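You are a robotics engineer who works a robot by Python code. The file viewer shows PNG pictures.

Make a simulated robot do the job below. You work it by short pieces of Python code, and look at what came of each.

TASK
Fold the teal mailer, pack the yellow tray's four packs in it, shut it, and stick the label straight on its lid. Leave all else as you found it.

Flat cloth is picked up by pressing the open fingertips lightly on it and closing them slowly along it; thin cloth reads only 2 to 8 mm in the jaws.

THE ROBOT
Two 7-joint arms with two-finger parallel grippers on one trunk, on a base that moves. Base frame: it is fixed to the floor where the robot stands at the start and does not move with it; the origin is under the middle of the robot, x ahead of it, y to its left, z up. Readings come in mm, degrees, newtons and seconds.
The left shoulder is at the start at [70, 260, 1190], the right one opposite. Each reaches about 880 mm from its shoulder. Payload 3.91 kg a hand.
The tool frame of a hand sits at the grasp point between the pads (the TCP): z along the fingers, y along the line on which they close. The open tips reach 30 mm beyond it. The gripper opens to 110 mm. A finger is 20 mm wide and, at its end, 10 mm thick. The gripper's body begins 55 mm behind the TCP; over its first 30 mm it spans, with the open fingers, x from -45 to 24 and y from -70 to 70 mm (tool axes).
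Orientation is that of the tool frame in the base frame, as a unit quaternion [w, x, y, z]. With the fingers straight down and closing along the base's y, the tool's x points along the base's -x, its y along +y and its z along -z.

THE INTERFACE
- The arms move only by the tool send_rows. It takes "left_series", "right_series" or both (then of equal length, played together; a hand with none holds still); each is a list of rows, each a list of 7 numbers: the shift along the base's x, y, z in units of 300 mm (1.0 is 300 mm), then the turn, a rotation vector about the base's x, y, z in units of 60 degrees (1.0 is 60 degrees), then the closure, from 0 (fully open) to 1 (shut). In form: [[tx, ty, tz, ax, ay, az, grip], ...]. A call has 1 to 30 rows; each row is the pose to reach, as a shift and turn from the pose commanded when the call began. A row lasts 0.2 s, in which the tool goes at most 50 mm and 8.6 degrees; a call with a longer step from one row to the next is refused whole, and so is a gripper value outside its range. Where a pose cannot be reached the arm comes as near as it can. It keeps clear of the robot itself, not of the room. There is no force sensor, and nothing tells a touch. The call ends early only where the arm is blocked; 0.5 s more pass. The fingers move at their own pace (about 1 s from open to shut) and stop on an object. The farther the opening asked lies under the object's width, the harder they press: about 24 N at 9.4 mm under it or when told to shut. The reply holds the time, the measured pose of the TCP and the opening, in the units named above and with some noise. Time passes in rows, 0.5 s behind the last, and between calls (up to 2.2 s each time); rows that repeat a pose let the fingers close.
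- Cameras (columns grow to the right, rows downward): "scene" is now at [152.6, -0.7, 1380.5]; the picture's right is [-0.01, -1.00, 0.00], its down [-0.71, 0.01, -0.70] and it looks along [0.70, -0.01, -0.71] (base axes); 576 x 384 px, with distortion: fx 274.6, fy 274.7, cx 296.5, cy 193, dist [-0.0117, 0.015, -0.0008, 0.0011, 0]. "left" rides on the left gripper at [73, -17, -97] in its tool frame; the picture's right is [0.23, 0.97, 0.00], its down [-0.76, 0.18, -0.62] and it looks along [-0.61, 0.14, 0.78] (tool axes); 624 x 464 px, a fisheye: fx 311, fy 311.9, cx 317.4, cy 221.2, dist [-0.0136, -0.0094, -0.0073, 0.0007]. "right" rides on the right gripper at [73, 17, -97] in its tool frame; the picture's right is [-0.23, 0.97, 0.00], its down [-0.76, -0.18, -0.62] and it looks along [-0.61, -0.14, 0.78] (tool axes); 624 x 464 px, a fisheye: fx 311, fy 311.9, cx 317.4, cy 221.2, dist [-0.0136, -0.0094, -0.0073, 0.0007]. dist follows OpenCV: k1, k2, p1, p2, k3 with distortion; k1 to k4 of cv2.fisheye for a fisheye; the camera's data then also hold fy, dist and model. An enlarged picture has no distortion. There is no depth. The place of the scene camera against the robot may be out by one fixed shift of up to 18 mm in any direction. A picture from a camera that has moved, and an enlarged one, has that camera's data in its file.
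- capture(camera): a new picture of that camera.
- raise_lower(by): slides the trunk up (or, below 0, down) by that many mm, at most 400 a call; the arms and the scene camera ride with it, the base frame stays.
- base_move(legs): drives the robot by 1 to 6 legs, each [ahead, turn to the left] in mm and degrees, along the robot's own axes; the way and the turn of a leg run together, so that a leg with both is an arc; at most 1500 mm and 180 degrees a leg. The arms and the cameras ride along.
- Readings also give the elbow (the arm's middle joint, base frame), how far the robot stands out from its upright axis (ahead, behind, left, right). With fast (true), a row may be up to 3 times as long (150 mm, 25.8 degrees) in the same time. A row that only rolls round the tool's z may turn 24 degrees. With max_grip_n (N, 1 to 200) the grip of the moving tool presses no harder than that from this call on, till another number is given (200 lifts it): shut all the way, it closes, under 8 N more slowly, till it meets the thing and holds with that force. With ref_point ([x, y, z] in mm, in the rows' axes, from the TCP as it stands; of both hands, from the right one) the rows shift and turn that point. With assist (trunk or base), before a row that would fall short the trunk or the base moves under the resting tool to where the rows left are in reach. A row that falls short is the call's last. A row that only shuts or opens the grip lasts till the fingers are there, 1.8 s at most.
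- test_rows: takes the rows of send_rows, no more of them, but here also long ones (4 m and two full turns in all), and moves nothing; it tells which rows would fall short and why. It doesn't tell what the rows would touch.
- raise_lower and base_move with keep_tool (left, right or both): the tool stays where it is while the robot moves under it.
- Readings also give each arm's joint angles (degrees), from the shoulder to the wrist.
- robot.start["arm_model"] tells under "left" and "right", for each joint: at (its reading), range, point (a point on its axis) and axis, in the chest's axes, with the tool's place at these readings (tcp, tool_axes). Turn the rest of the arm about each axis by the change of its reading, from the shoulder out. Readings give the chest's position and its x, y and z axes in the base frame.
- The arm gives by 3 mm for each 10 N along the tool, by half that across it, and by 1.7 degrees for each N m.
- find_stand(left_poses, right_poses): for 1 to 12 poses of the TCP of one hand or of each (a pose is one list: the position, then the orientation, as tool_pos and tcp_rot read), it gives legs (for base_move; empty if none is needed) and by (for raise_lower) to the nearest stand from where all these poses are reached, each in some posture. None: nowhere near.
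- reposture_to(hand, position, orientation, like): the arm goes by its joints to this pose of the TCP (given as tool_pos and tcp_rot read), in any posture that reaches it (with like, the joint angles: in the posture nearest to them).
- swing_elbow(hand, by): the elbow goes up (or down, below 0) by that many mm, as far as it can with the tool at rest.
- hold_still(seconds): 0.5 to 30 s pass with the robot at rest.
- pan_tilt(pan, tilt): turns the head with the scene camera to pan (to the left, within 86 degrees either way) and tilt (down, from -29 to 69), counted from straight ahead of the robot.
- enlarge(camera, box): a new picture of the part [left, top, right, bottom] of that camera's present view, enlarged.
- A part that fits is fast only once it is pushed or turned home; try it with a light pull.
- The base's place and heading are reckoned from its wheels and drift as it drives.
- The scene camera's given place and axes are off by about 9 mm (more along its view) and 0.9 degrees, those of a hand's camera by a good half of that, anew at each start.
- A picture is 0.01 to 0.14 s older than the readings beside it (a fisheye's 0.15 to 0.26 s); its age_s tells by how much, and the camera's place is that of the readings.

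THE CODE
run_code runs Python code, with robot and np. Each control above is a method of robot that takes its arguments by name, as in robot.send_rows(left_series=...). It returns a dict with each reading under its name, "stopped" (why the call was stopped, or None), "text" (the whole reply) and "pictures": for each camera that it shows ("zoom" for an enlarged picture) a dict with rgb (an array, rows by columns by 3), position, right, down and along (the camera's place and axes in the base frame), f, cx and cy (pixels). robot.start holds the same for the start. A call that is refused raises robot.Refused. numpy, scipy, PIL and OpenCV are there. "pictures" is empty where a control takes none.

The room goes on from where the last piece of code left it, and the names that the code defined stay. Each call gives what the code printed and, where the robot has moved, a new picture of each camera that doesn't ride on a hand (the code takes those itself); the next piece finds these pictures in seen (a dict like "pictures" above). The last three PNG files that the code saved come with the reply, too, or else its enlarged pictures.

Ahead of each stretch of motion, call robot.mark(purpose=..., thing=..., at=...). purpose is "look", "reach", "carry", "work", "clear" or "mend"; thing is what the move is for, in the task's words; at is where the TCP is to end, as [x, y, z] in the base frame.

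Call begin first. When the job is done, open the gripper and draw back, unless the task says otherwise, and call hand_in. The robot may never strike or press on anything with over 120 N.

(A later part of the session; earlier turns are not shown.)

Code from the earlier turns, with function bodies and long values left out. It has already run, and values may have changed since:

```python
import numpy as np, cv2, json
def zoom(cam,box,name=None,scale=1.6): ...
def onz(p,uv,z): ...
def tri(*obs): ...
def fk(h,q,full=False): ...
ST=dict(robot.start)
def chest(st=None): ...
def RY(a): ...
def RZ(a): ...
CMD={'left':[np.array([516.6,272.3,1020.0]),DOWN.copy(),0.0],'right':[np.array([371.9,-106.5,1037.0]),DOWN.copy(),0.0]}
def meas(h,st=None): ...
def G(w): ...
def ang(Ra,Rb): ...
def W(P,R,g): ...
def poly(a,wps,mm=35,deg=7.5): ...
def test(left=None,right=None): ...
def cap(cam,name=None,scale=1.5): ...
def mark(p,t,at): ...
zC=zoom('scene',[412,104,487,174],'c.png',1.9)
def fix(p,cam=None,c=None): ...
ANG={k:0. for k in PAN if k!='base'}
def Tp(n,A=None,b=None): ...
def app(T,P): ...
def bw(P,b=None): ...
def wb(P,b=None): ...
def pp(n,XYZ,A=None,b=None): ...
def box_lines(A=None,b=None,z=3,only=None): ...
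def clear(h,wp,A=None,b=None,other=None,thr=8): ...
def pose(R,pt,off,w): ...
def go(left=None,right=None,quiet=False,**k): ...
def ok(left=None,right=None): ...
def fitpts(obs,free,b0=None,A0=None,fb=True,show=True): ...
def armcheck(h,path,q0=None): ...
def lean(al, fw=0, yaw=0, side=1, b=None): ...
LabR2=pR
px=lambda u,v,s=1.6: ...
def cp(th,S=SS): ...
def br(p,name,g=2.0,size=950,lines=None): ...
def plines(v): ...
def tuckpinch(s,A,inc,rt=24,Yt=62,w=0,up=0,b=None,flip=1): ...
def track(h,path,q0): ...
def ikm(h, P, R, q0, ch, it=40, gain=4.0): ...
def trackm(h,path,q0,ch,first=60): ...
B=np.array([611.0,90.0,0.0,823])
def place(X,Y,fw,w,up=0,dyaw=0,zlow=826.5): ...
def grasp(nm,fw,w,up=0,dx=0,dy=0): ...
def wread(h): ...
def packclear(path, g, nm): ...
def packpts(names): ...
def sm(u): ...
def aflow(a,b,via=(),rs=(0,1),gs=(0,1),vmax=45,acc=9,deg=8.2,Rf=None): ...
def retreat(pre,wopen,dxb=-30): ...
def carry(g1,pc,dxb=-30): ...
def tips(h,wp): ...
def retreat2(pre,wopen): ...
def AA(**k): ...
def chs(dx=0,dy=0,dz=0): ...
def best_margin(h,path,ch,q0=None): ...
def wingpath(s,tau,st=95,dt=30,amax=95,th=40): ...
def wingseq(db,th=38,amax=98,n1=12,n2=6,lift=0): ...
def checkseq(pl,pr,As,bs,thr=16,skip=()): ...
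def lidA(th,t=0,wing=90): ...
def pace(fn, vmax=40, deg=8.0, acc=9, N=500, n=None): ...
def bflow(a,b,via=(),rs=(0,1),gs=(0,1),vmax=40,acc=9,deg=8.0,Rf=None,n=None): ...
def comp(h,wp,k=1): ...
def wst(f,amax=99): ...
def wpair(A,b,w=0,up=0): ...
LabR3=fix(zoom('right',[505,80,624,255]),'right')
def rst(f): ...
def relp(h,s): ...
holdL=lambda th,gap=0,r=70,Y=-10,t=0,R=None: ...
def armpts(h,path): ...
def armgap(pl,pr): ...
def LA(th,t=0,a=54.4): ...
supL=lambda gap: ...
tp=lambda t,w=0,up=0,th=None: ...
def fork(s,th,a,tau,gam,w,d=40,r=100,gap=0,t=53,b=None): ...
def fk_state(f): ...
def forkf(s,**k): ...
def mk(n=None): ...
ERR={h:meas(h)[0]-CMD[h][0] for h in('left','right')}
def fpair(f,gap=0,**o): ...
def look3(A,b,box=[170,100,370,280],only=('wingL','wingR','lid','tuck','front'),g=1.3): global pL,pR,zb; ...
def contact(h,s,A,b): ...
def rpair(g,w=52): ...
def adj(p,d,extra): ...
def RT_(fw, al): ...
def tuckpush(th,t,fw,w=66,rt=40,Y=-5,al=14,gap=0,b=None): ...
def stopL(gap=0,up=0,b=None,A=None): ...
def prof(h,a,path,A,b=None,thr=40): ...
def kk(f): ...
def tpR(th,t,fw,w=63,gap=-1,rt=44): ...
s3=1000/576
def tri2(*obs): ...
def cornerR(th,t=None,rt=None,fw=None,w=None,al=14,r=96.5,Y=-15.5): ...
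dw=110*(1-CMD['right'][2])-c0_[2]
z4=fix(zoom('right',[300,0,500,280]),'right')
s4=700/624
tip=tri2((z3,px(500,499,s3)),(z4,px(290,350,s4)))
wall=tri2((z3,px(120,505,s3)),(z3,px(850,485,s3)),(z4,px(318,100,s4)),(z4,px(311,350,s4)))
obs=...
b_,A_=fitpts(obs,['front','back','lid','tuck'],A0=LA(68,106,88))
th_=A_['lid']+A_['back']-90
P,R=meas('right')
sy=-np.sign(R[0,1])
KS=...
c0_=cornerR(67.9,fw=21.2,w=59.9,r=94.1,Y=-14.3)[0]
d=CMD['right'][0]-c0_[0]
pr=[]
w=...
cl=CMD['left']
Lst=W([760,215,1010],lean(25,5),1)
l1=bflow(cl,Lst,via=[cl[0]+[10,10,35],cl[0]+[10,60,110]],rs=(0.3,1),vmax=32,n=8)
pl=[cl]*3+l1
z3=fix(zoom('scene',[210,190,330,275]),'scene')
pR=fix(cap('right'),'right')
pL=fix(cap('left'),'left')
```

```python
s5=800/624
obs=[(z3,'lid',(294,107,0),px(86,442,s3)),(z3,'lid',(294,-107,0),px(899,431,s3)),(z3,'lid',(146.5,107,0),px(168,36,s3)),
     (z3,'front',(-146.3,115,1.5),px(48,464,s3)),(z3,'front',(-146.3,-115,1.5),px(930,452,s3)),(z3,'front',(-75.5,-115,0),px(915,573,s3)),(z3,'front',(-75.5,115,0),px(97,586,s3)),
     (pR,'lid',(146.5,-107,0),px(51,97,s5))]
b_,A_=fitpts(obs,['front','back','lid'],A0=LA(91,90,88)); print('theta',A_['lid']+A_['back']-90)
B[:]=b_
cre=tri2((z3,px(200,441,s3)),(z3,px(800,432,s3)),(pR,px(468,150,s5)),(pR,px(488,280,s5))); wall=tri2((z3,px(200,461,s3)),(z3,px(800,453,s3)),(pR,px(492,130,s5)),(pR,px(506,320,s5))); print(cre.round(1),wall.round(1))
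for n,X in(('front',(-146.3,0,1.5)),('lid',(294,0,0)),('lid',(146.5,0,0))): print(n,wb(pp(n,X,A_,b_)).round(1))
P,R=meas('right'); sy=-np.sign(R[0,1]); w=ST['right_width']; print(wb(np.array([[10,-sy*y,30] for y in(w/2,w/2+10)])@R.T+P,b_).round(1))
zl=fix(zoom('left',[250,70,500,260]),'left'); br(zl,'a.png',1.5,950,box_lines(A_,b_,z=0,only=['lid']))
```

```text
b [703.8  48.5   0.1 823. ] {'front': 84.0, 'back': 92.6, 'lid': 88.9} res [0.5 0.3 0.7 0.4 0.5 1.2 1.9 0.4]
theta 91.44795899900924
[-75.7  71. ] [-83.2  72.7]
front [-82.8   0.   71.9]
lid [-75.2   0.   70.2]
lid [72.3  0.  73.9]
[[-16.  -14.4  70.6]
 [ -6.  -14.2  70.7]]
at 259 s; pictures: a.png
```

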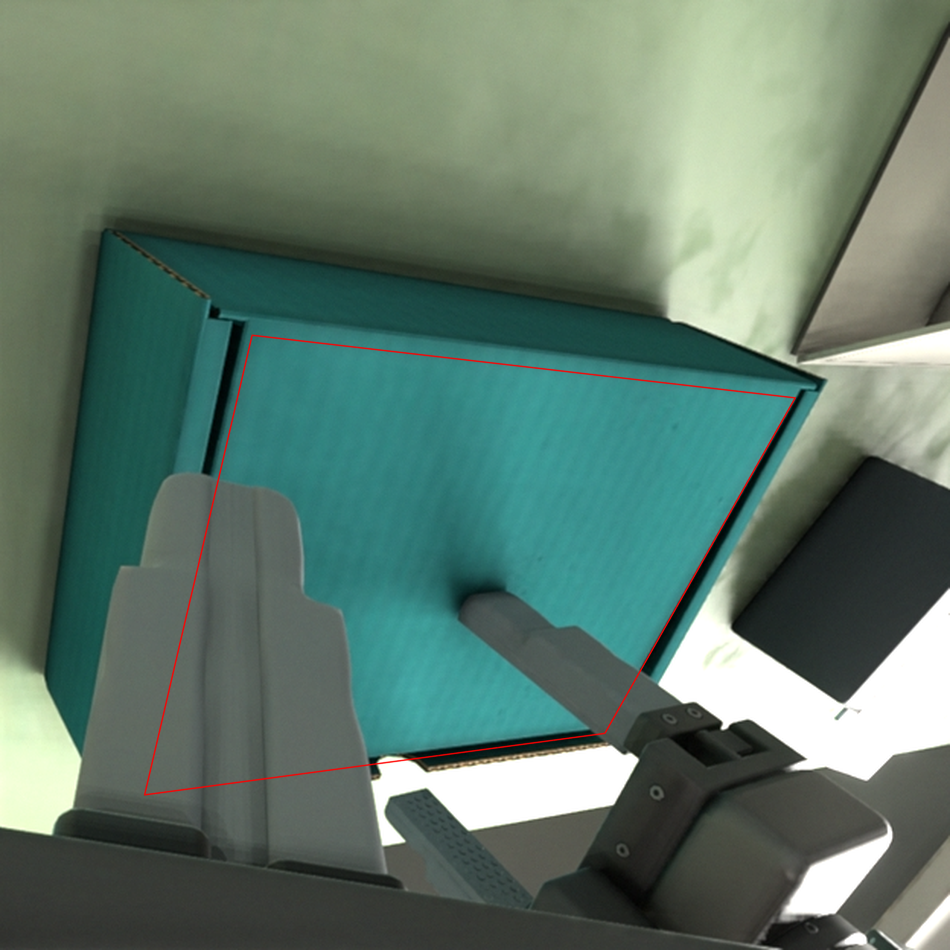

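```python
ANG.update(A_); ANG['tuck']=88
LabS3=fix(zoom('scene',[385,203,470,280]),'scene'); br(LabS3,'a.png',1.1,1100)
br(LabR2,'b.png',1.0,1000); br(LabR3,'c.png',1.0,1200)
print(LabR2['position'],LabR3['position'],LabS3['position'],LabR2['rgb'].shape,'cam' in LabR2)
```

```text
[ 554.3 -258.3  960.4] [ 761.9  -55.2 1134.8] [ 304.1   -0.5 1367.4] (464, 624, 3) True
at 259 s; pictures: a.png, b.png, c.png
```

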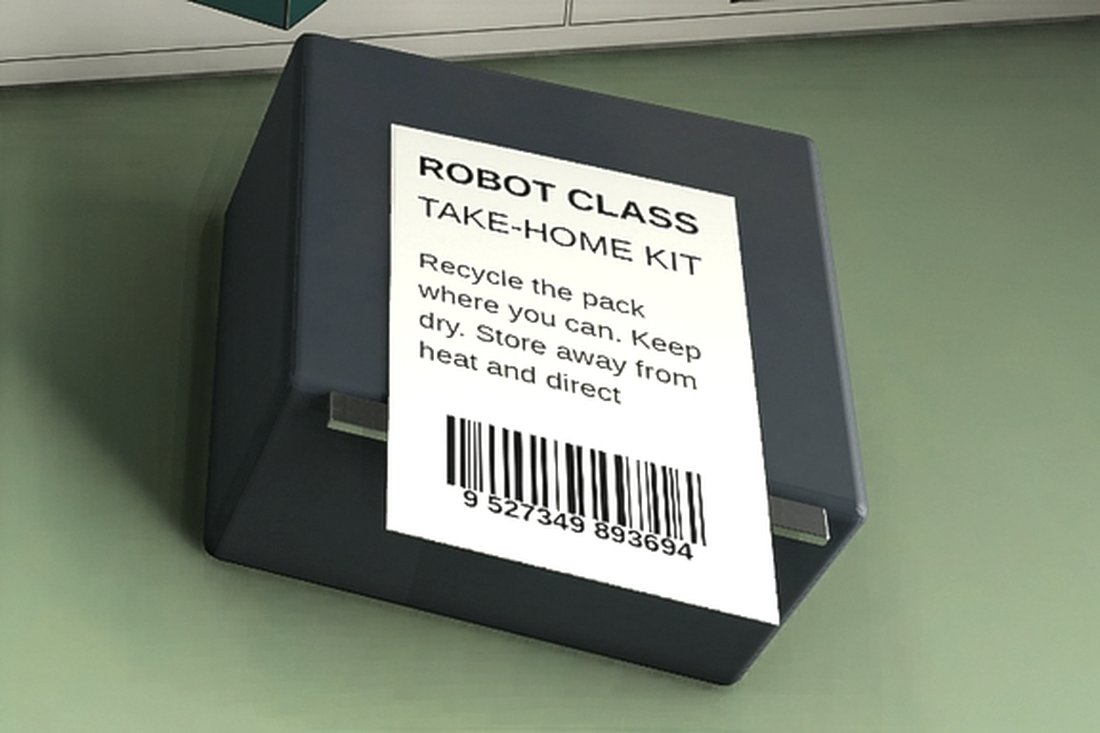

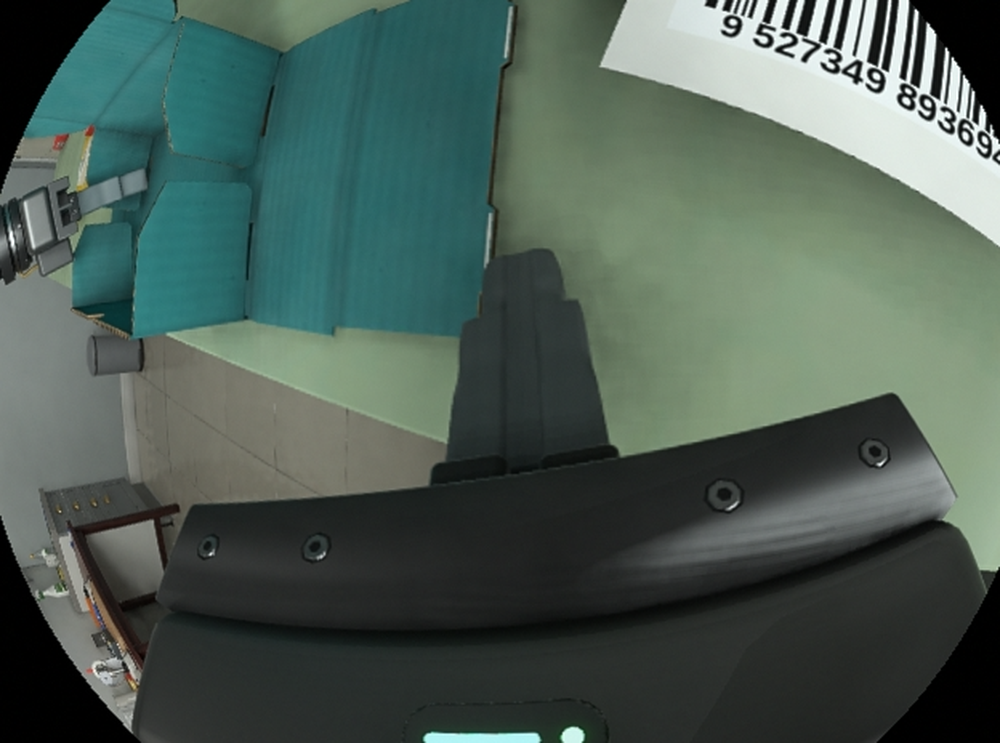

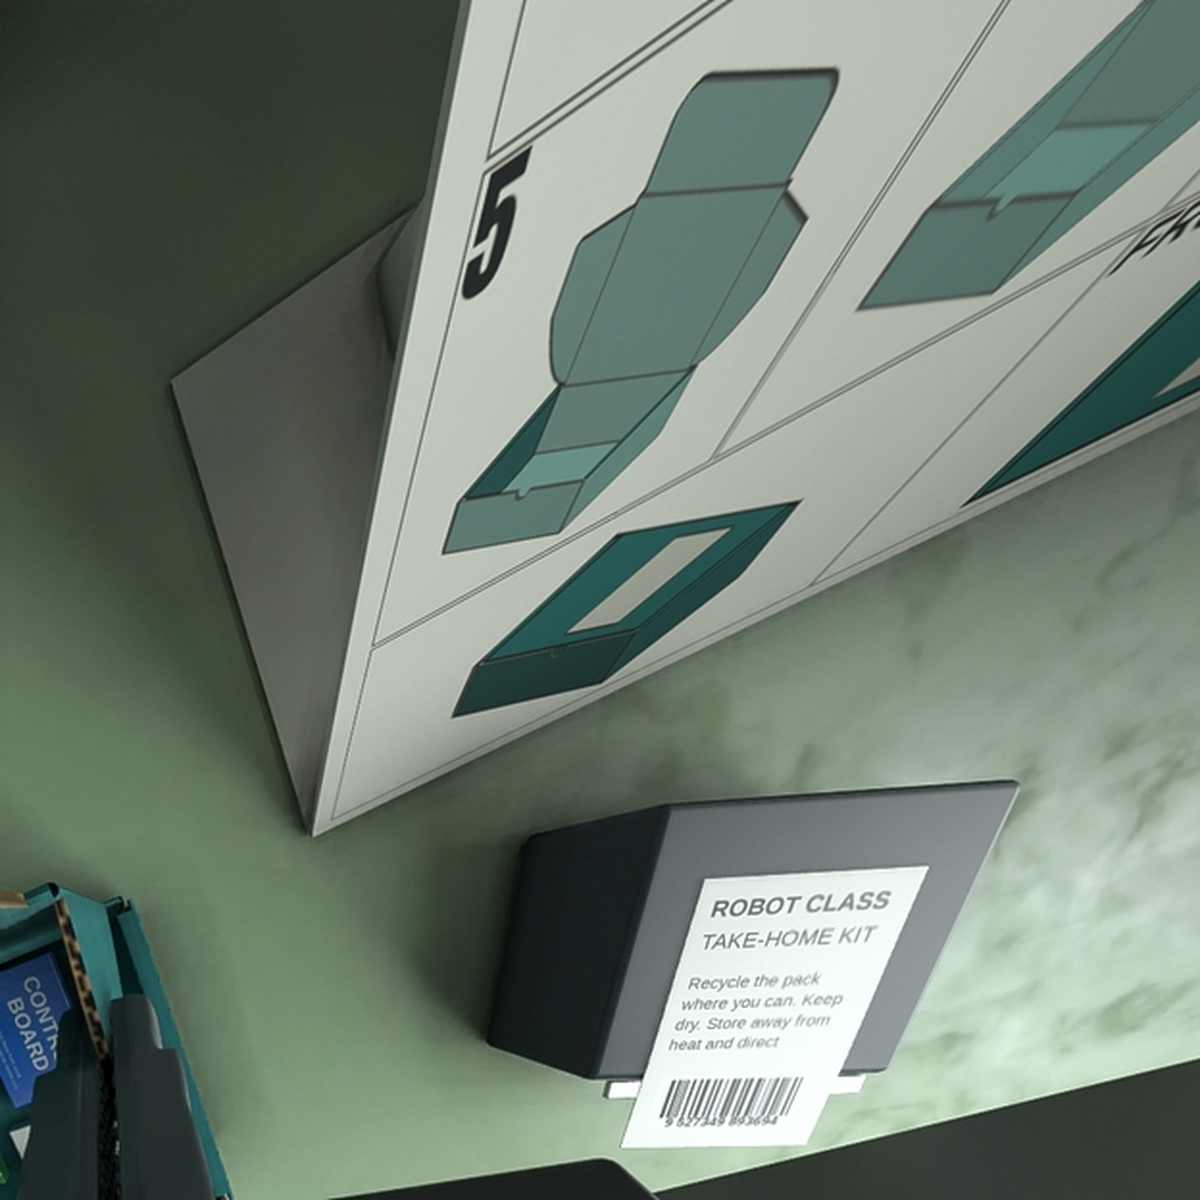

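```python
sa=1100/576; sc=1200/624; sb=1000/624
Sx={'FL':(391,124),'FR':(735,198),'NR':(780,625),'NL':(387,529),'barL':(329,419),'barR':(829,534),'barL2':(331,393),'topFL':(302,36),'topFR':(814,141),'topNL':(294,385),'topNR':(864,514)}
Rx={'FL':(703,880),'FR':(928,867),'NR':(808,1144),'NL':(621,1148),'barL':(610,1096),'barR':(860,1091),'barL2':(613,1081),'topFL':(668,805),'topFR':(1019,782),'topNL':(596,1075),'topNR':(888,1069)}
LB={}
for k in Sx:
    LB[k],e=tri((LabS3,px(*Sx[k],sa)),(LabR3,px(*Rx[k],sc))); print(k,LB[k].round(1),e)
print('NL3',tri((LabS3,px(*Sx['NL'],sa)),(LabR3,px(*Rx['NL'],sc)),(LabR2,px(600,67,sb))))
for z in(892,896,900):
    Q=onz(LabS3,np.array([px(*Sx[k],sa) for k in('NL','NR','FR','FL')]),z); E=np.roll(Q,-1,0)-Q; print(z,Q[:,:2].round(1).tolist(),np.linalg.norm(E,axis=1).round(1),np.degrees(np.arctan2(E[:,1],E[:,0])).round(1))
br(zC,'a.png',1.2,1100)
```

```text
FL [ 697.1 -265.4  897.6] [0.1, 0.1]
FR [ 673.2 -337.1  898.2] [0.1, 0.1]
NR [ 565.6 -302.2  897.8] [0.0, 0.0]
NL [ 588.9 -230.1  897.4] [0.4, 0.4]
barL [ 616.4 -227.2  896.8] [0.3, 0.3]
barR [ 585.6 -320.5  898.1] [0.3, 0.3]
barL2 [ 623.1 -229.4  896.5] [0.0, 0.0]
topFL [ 728.7 -255.4  894.9] [1.2, 1.2]
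topFR [ 692.1 -364.9  895.5] [0.1, 0.1]
topNL [ 627.2 -223.8  894.3] [0.7, 0.7]
topNR [ 591.4 -331.3  896.4] [0.1, 0.1]
NL3 (array([ 588.8, -230.7,  896.7]), [0.5, 0.7, 0.6])
892 [[592.3, -233.2], [568.8, -305.9], [678.2, -341.7], [701.9, -268.7]] [ 76.4 115.1  76.7 115.2] [-107.9  -18.1   72.   162. ]
896 [[589.9, -231.2], [566.6, -303.3], [675.0, -338.8], [698.5, -266.4]] [ 75.8 114.1  76.1 114.2] [-107.9  -18.1   72.   162. ]
900 [[587.5, -229.3], [564.4, -300.8], [671.9, -335.9], [695.2, -264.2]] [ 75.1 113.1  75.5 113.2] [-107.9  -18.1   72.   162. ]
at 259 s; pictures: a.png
```

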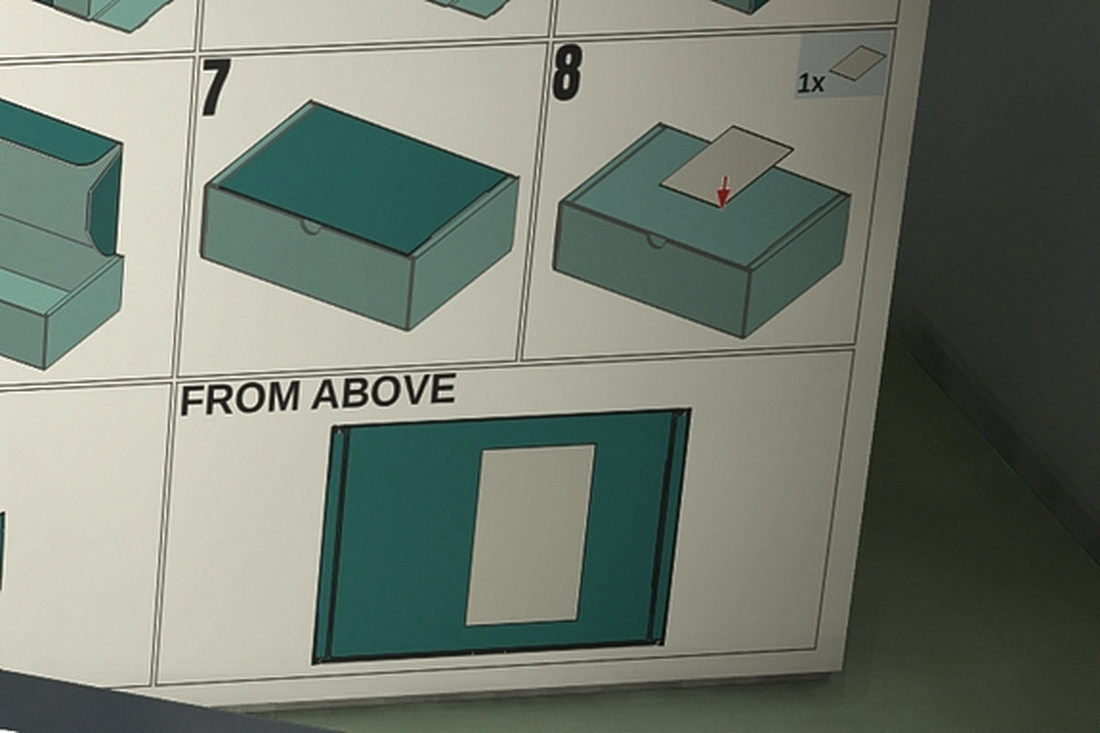

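```python
Hm=cv2.getPerspectiveTransform(np.float32([(332,426),(691,408),(664,644),(313,664)]),np.float32([(77,118.5),(77,-118.5),(-77,-118.5),(-77,118.5)]))
q=cv2.perspectiveTransform(np.float32([[(482,450),(596,444),(578,619),(465,626)]]),Hm)[0]; print(q.round(1),q.mean(0))
LYAW=-18.1; LC=np.r_[onz(LabS3,np.array([px(*Sx[k],sa) for k in('NL','NR','FR','FL')]),897).mean(0)]; print(LC)
def labT(c,yaw,pitch=0):
    T=np.eye(4); T[:3,:3]=RZ(yaw)@RY(pitch); T[:3,3]=c; return T
def labgrip(T,phi,side,w=0,back=0,dep=None,Y=0,dz=0):
    # side=+1: camera on the right of the fingers
    c,s=np.cos(np.radians(phi)),np.sin(np.radians(phi)); z=np.array([c,s,0]); x=side*np.array([s,-c,0]); R=T[:3,:3]@np.c_[x,np.cross(z,x),z]
    dep=19-10*abs(s) if dep is None else dep
    return pose(R,app(T,(-57+dep,Y,dz))-R[:,2]*back,(0,0,30),w)
def onlid(pitch,up=0,X=-1,Y=-19,b=None,zl=73):
    b=B if b is None else b; far=bw([X+57,Y,zl+up],b); R=RZ(b[2])@RY(pitch); return labT(far-R@np.array([57,0,0]),b[2],pitch)
T0=labT(LC,LYAW); print(RY(8)@[1,0,0])
for side in(1,-1):
  for phi in(0,20,35,50,65):
    p=[labgrip(T0,phi,side,24,back=40),labgrip(T0,phi,side),labgrip(labT(LC+[-20,5,35],LYAW),phi,side),labgrip(onlid(8,30),phi,side),labgrip(onlid(8),phi,side),labgrip(onlid(8,X=-40),phi,side)]
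    m,qs=best_margin('right',p,chest()); print(side,phi,m.round(),qs[0].round(),qs[4].round(),clear('right',p[1],thr=12),clear('right',p[4],thr=6))
```

```text
[[ 56.8  18.1]
 [ 57.  -57.5]
 [-57.  -57.8]
 [-57.5  18.3]] [ -0.2 -19.7]
[ 631.8 -284.4  897. ]
[ 1.   0.  -0.1]
1 0 [-241. -162. -199.  -10.   -4.  -39.] [  67.   15. -147.  144.   -9. -115.   68.] [  75.   -2. -121.  110.  -12. -115.   41.] {'tip+/stand': -1.0, 'tip-/stand': 1.0} {'fin+/front': 4.9, 'tip+/lid': 5.2}
1 20 [-163. -121. -115.    6.    8.    2.] [  43.   47. -104.  144.  -79. -115.   85.] [  74.    3. -113.  116.  -68. -107.   86.] {'tip+/stand': -1.0, 'fin+/stand': 11.6, 'tip-/stand': 1.0, 'fin-/stand': 11.7} {'fin+/front': 4.9, 'tip+/lid': 5.4, 'fin+/lid': 6.0}
1 35 [-188. -152. -145.    4.    7.    5.] [  57.   50. -127.  142.  -84. -115.  104.] [  90.   -9. -140.  117.  -74. -106.  123.] {'tip+/stand': -1.0, 'fin+/stand': 8.0, 'tip-/stand': 1.0, 'fin-/stand': 8.0} {'fin+/front': 4.9, 'tip+/lid': 5.7, 'fin+/lid': 5.8}
1 50 [16. 18. 10. 25. 27. 22.] [-29.  23.  23. 128. -36.   7. -57.] [  5.   4. -18. 116. -38. -26. -62.] {'tip+/stand': -1.0, 'fin+/stand': 3.5, 'tip-/stand': 1.0, 'fin-/stand': 3.6} {'fin+/front': 4.9, 'car+/front': 5.0, 'body/front': 0.2, 'tip+/lid': 5.6, 'fin+/lid': 4.7}
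1 65 [25. 25. 17. 31. 35. 28.] [ 29.  78. -94. 119.  43.  21. -39.] [ 49.  36. -88. 109.  11.  -5. -31.] {'tip+/stand': -1.0, 'fin+/stand': -1.0, 'tip-/stand': 1.0, 'fin-/stand': 1.0} {'fin+/front': 4.9, 'car+/front': 1.9, 'body/front': -15.1, 'tip+/lid': 5.2, 'fin+/lid': 3.5, 'car+/lid': 3.9, 'body/lid': -6.9, 'car+/tuck': 4.0, 'body/tuck': -2.6, 'car+/feR': 3.3, 'body/feR': -14.7, 'car+/outR': 2.0, 'body/outR': -9.2, 'car+/topR': 2.7, 'body/topR': -8.4, 'car+/inR': 2.7, 'body/inR': -8.4, 'body/wingR': -4.0, 'wrist/stand': 5.5}
-1 0 [-349. -338. -338. -284. -288. -342.] [  72.  -23. -147.  140.  -84.   19.   61.] [  90.  -23. -147.  101.  -84.  -28.   22.] {'tip+/stand': 1.0, 'tip-/stand': -1.0} {'fin-/front': 4.9, 'tip-/lid': 5.2}
-1 20 [ 6. 10.  1. 22. 25. 22.] [-19.  39. -48. 138.  56. -11.  91.] [  7.   2. -56. 117.  43. -35.  78.] {'tip+/stand': 1.0, 'fin+/stand': 11.7, 'tip-/stand': -1.0, 'fin-/stand': 11.6} {'fin-/front': 4.9, 'tip-/lid': 5.4, 'fin-/lid': 6.0}
-1 35 [ 9. 13.  4. 21. 25. 20.] [ -2.  62. -72. 135.  62.  -4. 111.] [ 26.  22. -73. 119.  34. -37. 112.] {'tip+/stand': 1.0, 'fin+/stand': 8.0, 'tip-/stand': -1.0, 'fin-/stand': 8.0} {'fin-/front': 4.9, 'tip-/lid': 5.7, 'fin-/lid': 5.8}
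-1 50 [16. 18. 10. 24. 28. 22.] [ 19.  74. -93. 128.  56.   6. 129.] [ 43.  32. -88. 116.  24. -25. 138.] {'tip+/stand': 1.0, 'fin+/stand': 3.6, 'tip-/stand': -1.0, 'fin-/stand': 3.5} {'fin-/front': 4.9, 'car-/front': 5.0, 'body/front': 0.2, 'side/front': -3.1, 'tip-/lid': 5.6, 'fin-/lid': 4.7, 'side/feR': -1.7, 'side/outR': -3.3, 'side/topR': -0.7, 'side/inR': 4.2}
-1 65 [25. 25. 17. 20. 23. 27.] [ 31.  78. -97. 119.  43.  21. 142.] [ 50.  36. -89. 109.  12.  -5. 149.] {'tip+/stand': 1.0, 'fin+/stand': 1.0, 'tip-/stand': -1.0, 'fin-/stand': -1.0} {'fin-/front': 4.9, 'car-/front': 1.9, 'body/front': -15.1, 'tip-/lid': 5.2, 'fin-/lid': 3.5, 'car-/lid': 3.9, 'body/lid': -6.9, 'side/lid': 2.6, 'car-/tuck': 4.0, 'body/tuck': -2.6, 'car-/feR': 3.3, 'body/feR': -14.7, 'side/feR': -3.7, 'car-/outR': 2.0, 'body/outR': -9.2, 'side/outR': -5.8, 'car-/topR': 2.7, 'body/topR': -8.4, 'side/topR': -5.9, 'car-/inR': 2.7, 'body/inR': -8.4, 'side/inR': -1.2, 'body/wingR': -4.0, 'side/wingR': 3.0, 'wrist/stand': 5.5}
at 259 s; pictures: none, as the robot has not moved
```

```python
cr=CMD['right']
def approach(phi,side,via=None):
    pre=labgrip(T0,phi,side,22,back=42); z=pre[1][:,2]
    return bflow(cr,pre,via=[cr[0]+[0,0,70],cr[0]+[-20,-60,130],pre[0]-z*30+[0,20,130],pre[0]-z*25+[0,0,10]],rs=(0.1,0.85),gs=(0.2,0.6),vmax=36),pre
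for side,phi in((1,40),(1,45),(-1,40),(-1,30)):
    p,pre=approach(phi,side)
    rest=[labgrip(T0,phi,side),labgrip(labT(LC+[-15,5,35],LYAW),phi,side),labgrip(onlid(8,40),phi,side),labgrip(onlid(8),phi,side),labgrip(onlid(8,X=-40),phi,side)]
    print(side,phi,len(p),'turn',round(ang(cr[1],pre[1])),clear('right',rest[3],thr=12))
    print('   ',test(None,(p if len(p)<=25 else p[1::2]+[p[-1]])+rest)['text'][:700])
    m,qs=trackm('right',p+poly(pre,rest),ST['right_joint angles'],chest()); print('   ',m.round().astype(int).tolist(),qs[len(p)].round())
```

```text
1 40 19 turn 91 {'tip+/front': 10.8, 'fin+/front': 4.9, 'tip+/lid': 5.8, 'fin+/lid': 5.6, 'tip+/tuck': 11.0, 'fin+/tuck': 7.0}
right hand would fall short: row 9, 10, 11, 12, 13, 14, 15, 16, 17, 18, 19, 20, 21, 22 (row 9: joint 3, 4 at its end (1 is at the shoulder); short by 11.0 mm and 3.0 degrees; another posture of the arm reaches the last pose; with assist the robot looks for a place from which the rows are in reach)
    right hand would fall short: row 9, 10, 11, 12, 13, 14, 15, 16, 17, 18, 19, 20, 21, 22 (row 9: joint 3, 4 at its end (1 is at the shoulder); short by 11.0 mm and 3.0 degrees; another posture of the arm reaches the last pose; with assist the robot looks for a place from which the rows are in reach)
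    [17, 18, 20, 24, 26, 20, 11, 3, -35, -103, -201, -101, -94, -95, -150, -190, -207, -211, -209, -189, -169, -165, -158, -131, -106, -82, -60, -40, -20, 0, 5, 4, 2, 0, 4, 3] [  66.   46. -137.  139.  -84. -115.  112.]
1 45 19 turn 92 {'tip+/front': 11.1, 'fin+/front': 4.9, 'car+/front': 9.8, 'body/front': 6.4, 'tip+/lid': 5.7, 'fin+/lid': 5.4, 'tip+/tuck': 11.0, 'fin+/tuck': 7.0}
right hand would fall short: row 9, 10, 11, 12, 13, 14, 15, 16, 17, 18, 19, 20, 21, 22 (row 9: joint 4 at its end (1 is at the shoulder); short by 14.0 mm and 5.0 degrees; another posture of the arm reaches the last pose; with assist the robot looks for a place from which the rows are in reach)
    right hand would fall short: row 9, 10, 11, 12, 13, 14, 15, 16, 17, 18, 19, 20, 21, 22 (row 9: joint 4 at its end (1 is at the shoulder); short by 14.0 mm and 5.0 degrees; another posture of the arm reaches the last pose; with assist the robot looks for a place from which the rows are in reach)
    [17, 18, 20, 25, 27, 19, 10, 2, -35, -79, -113, -103, -94, -100, -163, -210, -228, -234, -231, -210, -184, -186, -181, -153, -127, -102, -79, -57, -37, -16, 0, -7, -18, -31, -2, -2] [  70.   45. -146.  138.  -84. -115.  118.]
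-1 40 27 turn 163 {'tip-/front': 10.8, 'fin-/front': 4.9, 'side/front': 4.2, 'tip-/lid': 5.8, 'fin-/lid': 5.6, 'tip-/tuck': 11.0, 'fin-/tuck': 7.0, 'side/feR': 5.1, 'side/outR': 10.5}
right hand would fall short: row 9, 10, 11 (row 9: joint 4 at its end (1 is at the shoulder); short by 5.0 mm and 3.0 degrees; another posture of the arm reaches the last pose; with assist the robot looks for a place from which the rows are in reach)
    right hand would fall short: row 9, 10, 11 (row 9: joint 4 at its end (1 is at the shoulder); short by 5.0 mm and 3.0 degrees; another posture of the arm reaches the last pose; with assist the robot looks for a place from which the rows are in reach)
    [17, 18, 21, 28, 30, 33, 29, 25, 21, 17, 14, 11, 8, 6, 4, 2, 1, -6, -15, -23, -26, -26, -19, 1, 6, 10, 11, 13, 14, 10, 6, 5, 5, 6, 7, 9, 11, 14, 17, 20, 23, 25, 23, 20] [  7.  65. -79. 131.  59.  -4. 118.]
-1 30 28 turn 170 {'tip-/front': 10.7, 'fin-/front': 4.9, 'tip-/lid': 5.6, 'fin-/lid': 5.8, 'tip-/tuck': 11.0, 'fin-/tuck': 7.0}
right hand would fall short: row 9, 10, 11, 12, 13 (row 9: joint 4 at its end (1 is at the shoulder); short by 27.0 mm and 16.0 degrees; another posture of the arm reaches the last pose; with assist the robot looks for a place from which the rows are in reach)
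    right hand would fall short: row 9, 10, 11, 12, 13 (row 9: joint 4 at its end (1 is at the shoulder); short by 27.0 mm and 16.0 degrees; another posture of the arm reaches the last pose; with assist the robot looks for a place from which the rows are in reach)
    [17, 18, 21, 28, 30, 33, 28, 24, 20, 16, 12, 9, 6, 4, 1, -4, -19, -32, -43, -51, -55, -55, -51, -42, -17, 2, 6, 8, 9, 11, 7, 3, 3, 3, 4, 6, 8, 10, 13, 16, 20, 22, 25, 22, 20] [-12.  53. -54. 135.  54. -10. 105.]
at 259 s; pictures: scene
```

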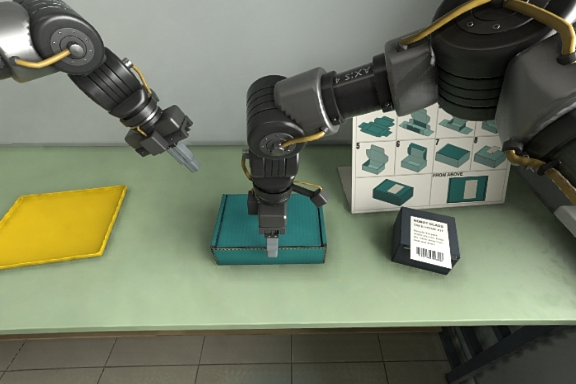

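```python
cl=CMD['left']
Rup=W([715,-40,1030],RT_(0,15),G(40))
def approachL(phi,side):
    pre=labgrip(T0,phi,side,22,back=42); z=pre[1][:,2]
    return bflow(cl,pre,via=[cl[0]+[-140,0,20],np.array([540,60,1000]),pre[0]-z*110+[0,0,50],pre[0]-z*35],rs=(0.0,0.85),gs=(0.5,0.8),vmax=42),pre
for side in(1,-1):
  for phi in(-10,-25,-40):
    p,pre=approachL(phi,side)
    rest=[labgrip(T0,phi,side),labgrip(labT(LC+[-15,5,35],LYAW),phi,side),labgrip(onlid(8,40),phi,side),labgrip(onlid(8),phi,side),labgrip(onlid(8,X=-40),phi,side)]
    print(side,phi,len(p),'turn',round(ang(cl[1],pre[1])),clear('left',rest[3],thr=10),clear('left',rest[0],thr=15))
    test((p if len(p)<=25 else p[1::2]+[p[-1]])+rest,None)
    m,qs=trackm('left',p+poly(pre,rest),ST['left_joint angles'],chest()); print('   ',m.round().astype(int).tolist(),qs[len(p)].round(),qs[-3].round())
```

```text
1 -10 25 turn 145 {'fin+/front': 4.9, 'tip+/lid': 5.2, 'fin+/lid': 6.5, 'fin+/tuck': 7.0} {'tip+/stand': -1.0, 'fin+/stand': 12.7, 'tip-/stand': 1.0, 'fin-/stand': 12.7, 'body/table': 14.0}
left hand would fall short: row 11, 12, 13, 14, 15, 16, 17, 18, 19, 20, 21, 22, 23, 24, 25, 26, 27, 28, 29, 30 (row 11: the arm would meet the robot's body; short by 7.0 mm and 2.0 degrees; another posture of the arm reaches the last pose; with assist the robot looks for a place from which the rows are in reach)
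    [25, 26, 26, 27, 23, 16, 10, 6, 2, -2, -13, -53, -186, -340, -398, -326, -382, -453, -489, -556, -618, -616, -629, -662, -511, -581, -635, -749, -936, -1052, -996, -824, -601, -603, -663, -732, -741, -664, -551, -523, -579, -666] [  -2.  -23. -147.    2.  -84. -115.   41.] [  13.  -23. -133.    2.  -84. -115.   76.]
1 -25 25 turn 152 {'fin+/front': 4.9, 'tip+/lid': 5.3, 'fin+/lid': 6.1, 'fin+/tuck': 7.0} {'tip+/stand': -1.0, 'fin+/stand': 10.4, 'tip-/stand': 1.0, 'fin-/stand': 10.4, 'body/table': 14.0}
left hand would fall short: row 11, 12, 13, 14, 15, 16, 17, 18, 19, 20, 21, 22, 23, 24, 25, 26, 27, 28, 29, 30 (row 11: joint 3, 4 at its end (1 is at the shoulder); short by 19.0 mm and 7.0 degrees; another posture of the arm reaches the last pose; with assist the robot looks for a place from which the rows are in reach)
    [25, 26, 27, 28, 22, 16, 10, 5, 1, -15, -31, -142, -201, -170, 0, 3, 4, 2, 1, 1, 2, -22, -62, -95, -113, -155, -193, -169, -145, -87, -26, 3, 9, 10, 10, 9, 9, 10, 8, 7, 4, 1] [  80.  -23. -135.   91.  -79. -100.  -63.] [  85.    4. -132.  123.  -63. -108.  -79.]
1 -40 26 turn 160 {'fin+/front': 4.9, 'side/front': 4.2, 'tip+/lid': 5.6, 'fin+/lid': 5.8, 'fin+/tuck': 7.0} {'tip+/stand': -1.0, 'fin+/stand': 6.8, 'tip-/stand': 1.0, 'fin-/stand': 6.9, 'body/table': 14.0}
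left hand would fall short: row 6, 7, 8, 9, 11, 12, 13, 14, 15, 16, 17, 19 (row 6: joint 4 at its end (1 is at the shoulder); short by 33.0 mm and 14.0 degrees; another posture of the arm reaches the last pose; with assist the robot looks for a place from which the rows are in reach)
    [25, 26, 28, 29, 24, 17, 11, 6, 2, -6, -22, -30, -28, -17, -9, 0, 3, 5, 6, 3, 1, -15, -71, -120, -152, -165, -197, -231, -220, -210, -162, -113, -63, -13, 2, 4, 3, 2, 1, 0, -5, -10, -18] [  84.  -23. -147.   92.  -84. -106.  -32.] [  90.   -4. -147.  120.  -83. -115.  -43.]
-1 -10 19 turn 85 {'fin-/front': 4.9, 'tip-/lid': 5.2, 'fin-/lid': 6.5, 'fin-/tuck': 7.0} {'tip+/stand': 1.0, 'fin+/stand': 12.7, 'tip-/stand': -1.0, 'fin-/stand': 12.7, 'body/table': 14.0}
left hand would fall short: row 9, 10, 11, 12, 13, 14, 15, 16, 17, 18, 19, 20, 21, 22 (row 9: joint 4 at its end (1 is at the shoulder); short by 13.0 mm and 3.0 degrees; another posture of the arm reaches the last pose; with assist the robot looks for a place from which the rows are in reach)
    [25, 27, 29, 31, 21, 12, 5, 0, -16, -13, -5, -14, 3, 5, 4, 3, 2, 2, 2, 1, 0, 1, 1, 4, 7, 9, 12, 14, 16, 17, 19, 19, 21, 24, 21, 19] [   3.  -22.  -71.   85.   45.   -9. -105.] [   5.    1.  -56.  120.   55.  -32. -111.]
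-1 -25 18 turn 76 {'fin-/front': 4.9, 'tip-/lid': 5.3, 'fin-/lid': 6.1, 'fin-/tuck': 7.0} {'tip+/stand': 1.0, 'fin+/stand': 10.4, 'tip-/stand': -1.0, 'fin-/stand': 10.4, 'body/table': 14.0}
every row is in reach
    [25, 27, 29, 32, 22, 14, 7, 3, 1, 2, 5, 11, 18, 22, 19, 16, 15, 14, 13, 11, 11, 11, 14, 18, 21, 24, 26, 23, 20, 17, 15, 18, 20, 18, 15] [ 12. -10. -72.  94.  31. -19. -92.] [ 15.  20. -63. 124.  41. -38. -84.]
-1 -40 17 turn 70 {'fin-/front': 4.9, 'cam/front': -5.1, 'tip-/lid': 5.6, 'fin-/lid': 5.8, 'cam/lid': 6.2, 'fin-/tuck': 7.0, 'cam/tuck': 9.2, 'cam/feL': -4.8, 'cam/outL': -2.2, 'cam/topL': 0.9, 'cam/inL': 5.0} {'tip+/stand': 1.0, 'fin+/stand': 6.9, 'tip-/stand': -1.0, 'fin-/stand': 6.8, 'body/table': 14.0}
every row is in reach
    [25, 27, 30, 32, 23, 15, 10, 7, 6, 8, 12, 18, 25, 32, 30, 27, 26, 24, 21, 21, 21, 25, 29, 31, 28, 25, 22, 20, 18, 17, 19, 22, 19, 16] [ 31.   1. -85.  97.  24. -21. -65.] [ 30.  35. -75. 122.  26. -31. -54.]
at 259 s; pictures: scene
```

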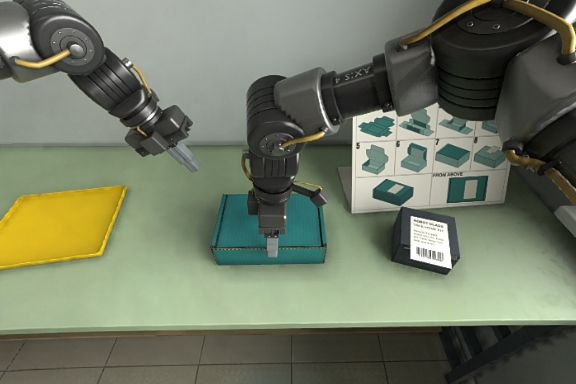

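```python
cr=CMD['right']; Rst=W([735,-70,985],lean(22,8,side=-1),G(36))
pr=bflow(cr,Rst,via=[cr[0]+[0,0,35],cr[0]+[10,-15,70]],rs=(0.12,1),gs=(0.3,0.9),vmax=26,acc=7)
prof('right',cr,pr,ANG); armcheck('right',pr); print(len(pr),armgap([CMD['left']]*len(pr),pr))
assert ok(None,pr)
mark('clear',"teal mailer's lid",Rst[0])
go(None,pr)
z3=fix(zoom('scene',[210,190,330,275]),'scene'); br(z3,'a.png',1.5,1000)
pR=fix(cap('right'),'right'); br(pR,'b.png',1.2,800); zl=fix(zoom('left',[250,70,500,260]),'left'); br(zl,'c.png',1.5,800)
```

```text
right ['2:tip-/lid', '13:tip-/lid', '25:tip+/front', '35:tip+/front', '-', '-', '-', '-', '-', '-', '-', '-', '-', '-', '-']
right arm lowest (1058, 0, array([ 650.,   26., 1116.])) {} q end [ 117.   14. -132.   94.  -29.   19.   -5.]
15 [247, 248, 253, 261, 268, 276, 284, 293, 302, 311, 321, 332, 343, 352, 359]
every row is in reach
left P [ 764.3  217.3 1012.2] err [4.3 2.3 2.2] rot err [ 0.5  1.  -0.3] w 0.0 q [101, 35, -97, 81, -69, 22, -38]
right P [733.4 -69.9 985.9] err [-1.6  0.1  0.9] rot err [-0.3 -0.1 -0.3] w 36.5 q [115, 16, -127, 94, -35, 17, -7]
chest [145.4, -0.2, 1188.9] t 262.7
at 263 s; pictures: scene, a.png, b.png, c.png
```

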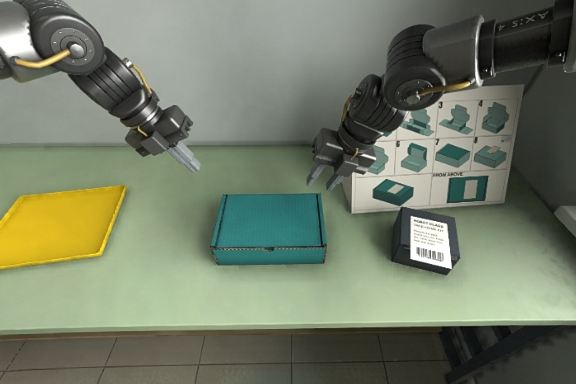

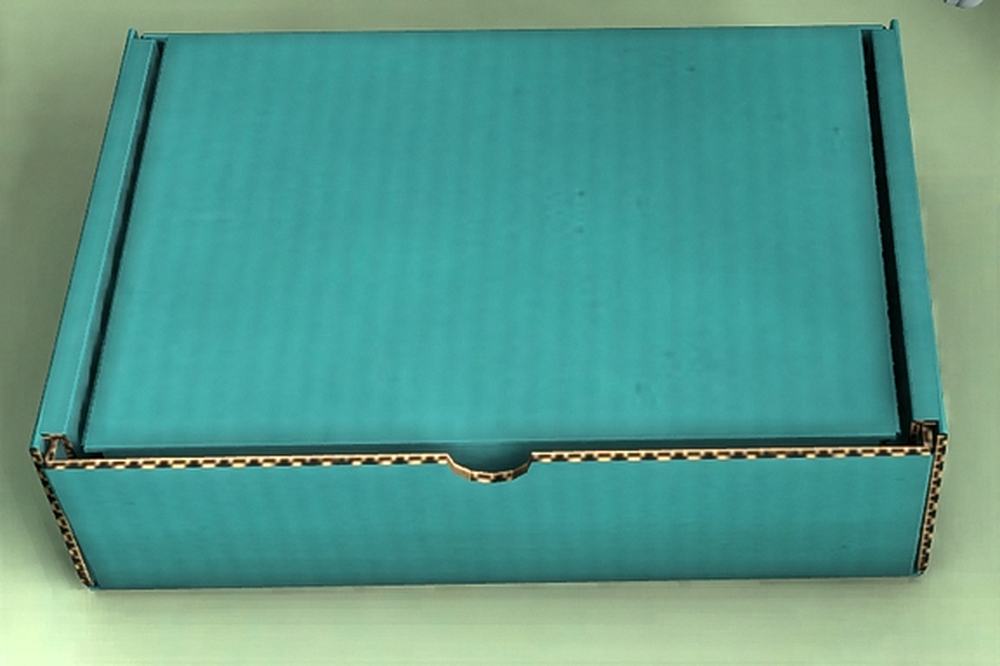

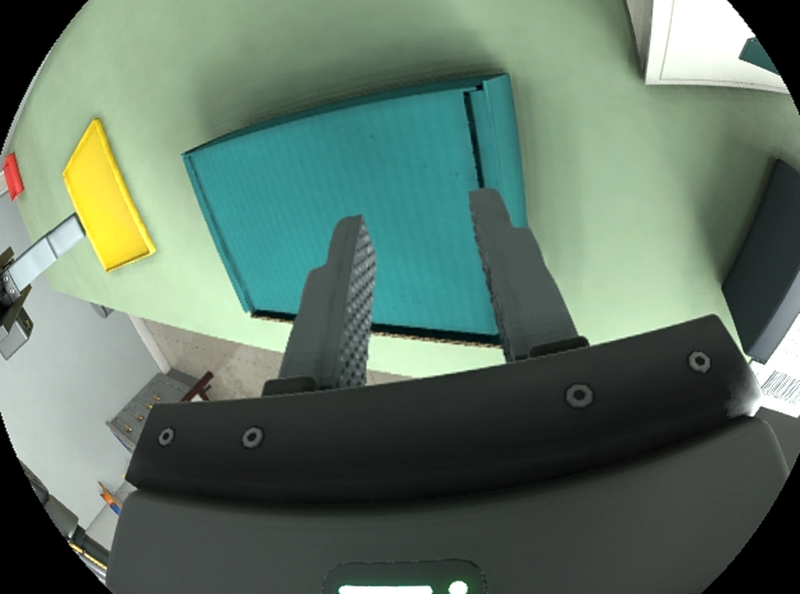

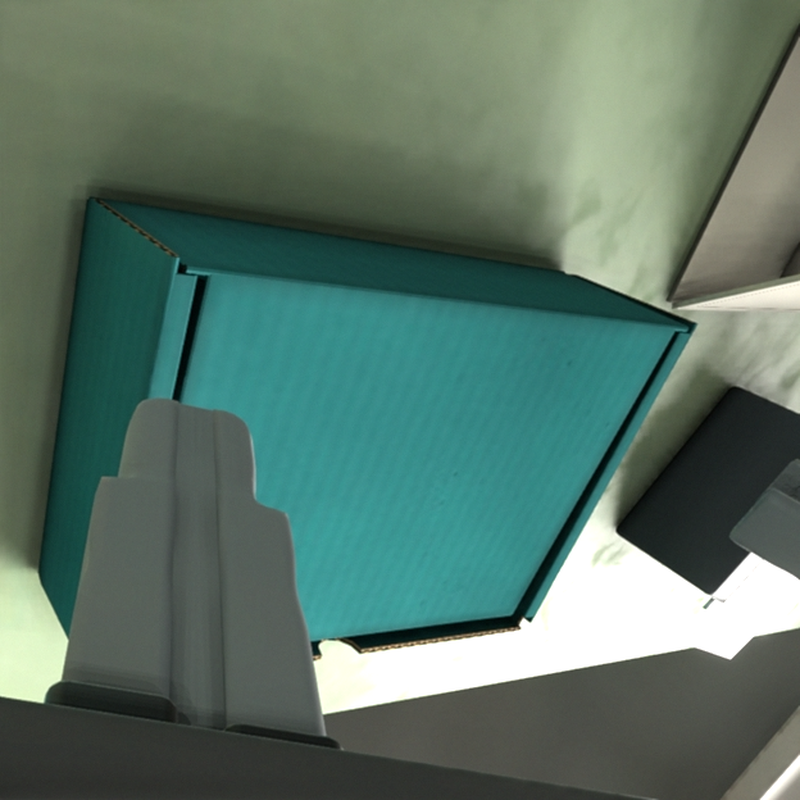

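```python
PHI=-31; cl=CMD['left']
pre=labgrip(T0,PHI,-1,24,back=40); z=pre[1][:,2]
pl=bflow(cl,pre,via=[cl[0]+[-110,-10,10],np.array([600,40,985]),pre[0]-z*110+[20,0,45],pre[0]-z*35],rs=(0.0,0.85),gs=(0.5,0.8),vmax=42)
rest=[labgrip(T0,PHI,-1),labgrip(labT(LC+[-15,5,35],LYAW),PHI,-1),labgrip(onlid(8,40),PHI,-1),labgrip(onlid(8),PHI,-1),labgrip(onlid(8,X=-40),PHI,-1)]
ERR['left']=np.zeros(3); prof('left',cl,pl,ANG,thr=80); print(clear('left',rest[3],thr=14),clear('left',rest[0],thr=20))
test(pl+rest,None)
full=pl+poly(pre,rest); m,qs=trackm('left',full,ST['left_joint angles'],chest()); print(m.round().astype(int).tolist())
c,C=chest()
for i in list(range(0,len(full),3)):
    pts=fk('left',qs[i],True)[2]@C.T+c; print(i,full[i][0].round(),'elbow',pts[3].round(),'q5',pts[4].round(),'q6',pts[5].round())
print(armgap(pl,[CMD['right']]*len(pl)))
```

```text
left ['-', '-', '-', '-', '-', '75:tip-/front', '68:tip-/front', '65:tip-/front', '60:tip-/front', '57:tip-/front', '54:cam/front', '54:cam/front', '42:body/table', '30:body/table', '20:body/table', '15:body/table', '14:body/table']
{'tip-/front': 10.7, 'fin-/front': 4.9, 'cam/front': 7.6, 'tip-/lid': 5.4, 'fin-/lid': 5.8, 'tip-/tuck': 11.0, 'fin-/tuck': 7.0, 'cam/feL': 8.0, 'cam/outL': 11.5} {'tip+/stand': 1.0, 'fin+/stand': 8.8, 'tip-/stand': -1.0, 'fin-/stand': 8.8, 'body/table': 14.0, 'house/table': 15.0}
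every row is in reach
[25, 27, 30, 33, 25, 18, 13, 10, 9, 10, 14, 20, 27, 27, 24, 22, 21, 19, 17, 17, 17, 20, 24, 27, 28, 25, 21, 19, 17, 15, 17, 20, 18, 15]
0 [ 751.  214. 1011.] elbow [ 525.  466. 1266.] q5 [ 700.  311. 1250.] q6 [ 733.  296. 1181.]
3 [ 685.  174. 1008.] elbow [ 496.  510. 1244.] q5 [ 626.  315. 1227.] q6 [ 652.  278. 1164.]
6 [616.  77. 988.] elbow [ 502.  509. 1168.] q5 [ 549.  281. 1142.] q6 [ 549.  217. 1098.]
9 [565. -28. 961.] elbow [474. 433. 971.] q5 [465. 199. 988.] q6 [ 463.  125. 1010.]
12 [ 531. -139.  925.] elbow [362. 288. 840.] q5 [367.  59. 888.] q6 [407.   5. 927.]
15 [ 539. -211.  898.] elbow [358. 222. 839.] q5 [373. -11. 867.] q6 [415. -67. 898.]
18 [ 571. -248.  897.] elbow [379. 186. 854.] q5 [405. -46. 868.] q6 [ 447. -105.  897.]
21 [ 565. -211.  934.] elbow [382. 210. 851.] q5 [395. -19. 897.] q6 [436. -72. 936.]
24 [ 591. -115.  940.] elbow [381. 281. 848.] q5 [403.  55. 907.] q6 [448.   9. 950.]
27 [618. -19. 946.] elbow [377. 355. 859.] q5 [416. 131. 918.] q6 [463.  90. 964.]
30 [635.  45. 931.] elbow [367. 410. 875.] q5 [425. 187. 912.] q6 [474. 142. 953.]
33 [596.  45. 911.] elbow [324. 405. 855.] q5 [379. 182. 896.] q6 [435. 142. 933.]
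[358, 354, 346, 332, 315, 298, 285, 275, 269, 267, 271, 279, 290, 298, 300, 299, 296]
at 263 s; pictures: scene
```

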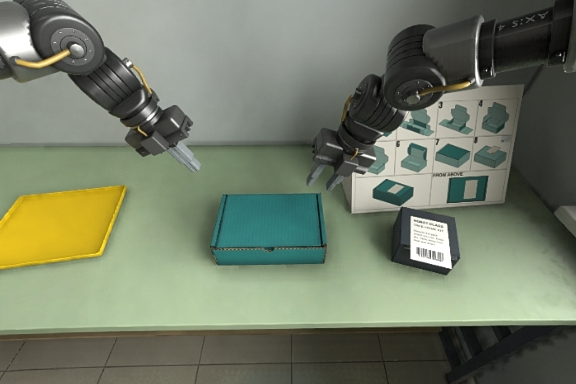

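```python
T0=labT(LC+[0,0,1],LYAW); pre=labgrip(T0,PHI,-1,24,back=40); z=pre[1][:,2]
pl=bflow(cl,pre,via=[cl[0]+[-110,-10,10],np.array([600,40,990]),pre[0]-z*110+[20,0,60],pre[0]-z*35+[0,0,6]],rs=(0.0,0.85),gs=(0.5,0.8),vmax=36,deg=7)
assert ok(pl,None)
mark('reach','label',pre[0])
go(pl,None); print(ST['left_elbow'])
def lablines(T): return [app(T,np.array([(-57,38,0),(-57,-38,0),(57,-38,0),(57,38,0),(-57,38,0)],float))]
pL=fix(cap('left'),'left'); g=labgrip(T0,PHI,-1,24); br(pL,'a.png',1.0,1000,lablines(labT(LC,LYAW))+tips('left',g))
zs=fix(zoom('scene',[330,190,480,310]),'scene'); br(zs,'b.png',1.1,1000,lablines(labT(LC,LYAW))+tips('left',W(*meas('left'),G(24))))
```

```text
every row is in reach
left P [ 547.9 -215.5  900.5] err [2.9 2.5 2.5] rot err [ 0.2  0.2 -1. ] w 23.4 q [18, -3, -76, 100, 27, -23, -83]
right P [733.6 -69.7 985.8] err [-1.4  0.3  0.8] rot err [-0.1 -0.1 -0.4] w 36.5 q [114, 16, -126, 94, -35, 17, -7]
chest [144.9, 1.0, 1189.3] t 267.8
[339.5, 214.7, 831.5]
at 268 s; pictures: scene, a.png, b.png
```

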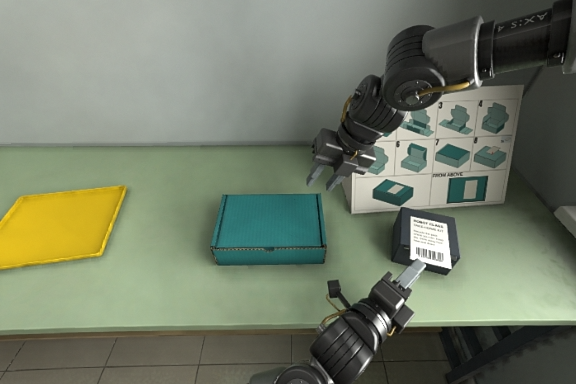

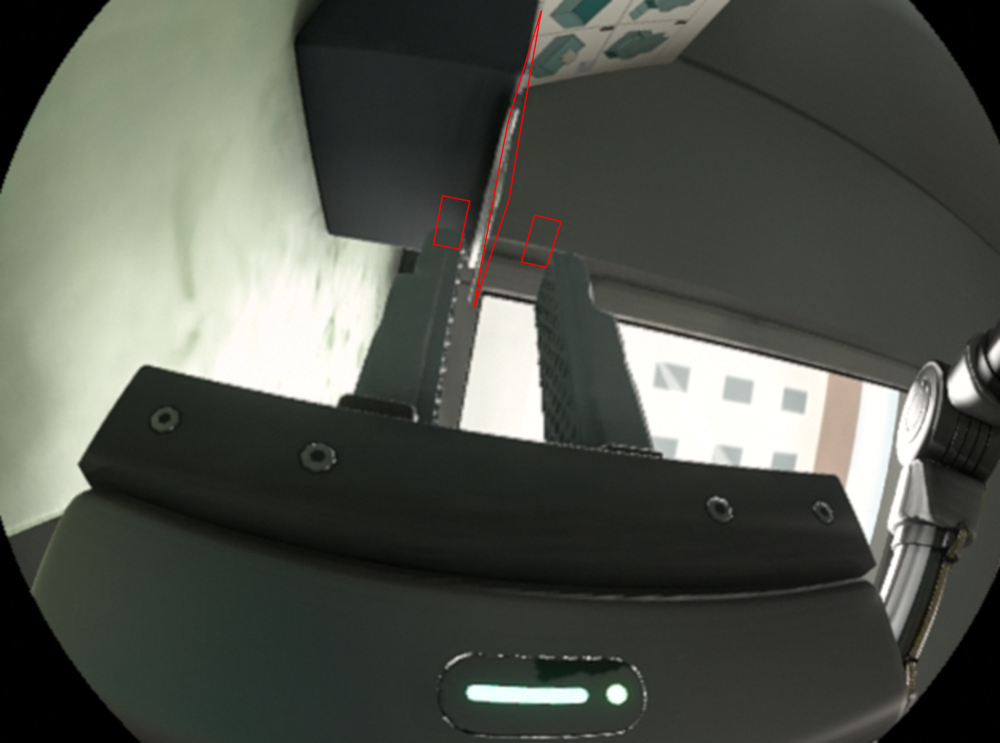

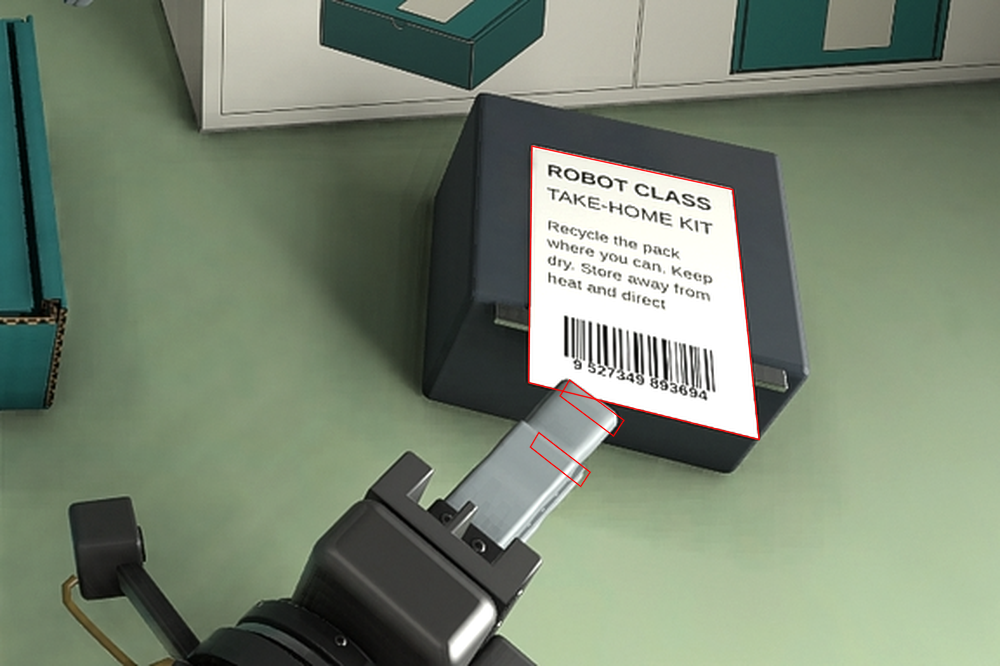

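```python
zl=fix(zoom('left',[250,40,400,230]),'left'); cur=W(*meas('left'),G(ST['left_width']))
br(zl,'a.png',1.6,1100,tips('left',cur)+lablines(labT(LC,LYAW))); br(zl,'b.png',1.6,1100)
print(zl['position'],cur[0])
```

```text
[538.4 -93.4 885.6] [ 547.9 -215.5  900.5]
at 268 s; pictures: a.png, b.png
```

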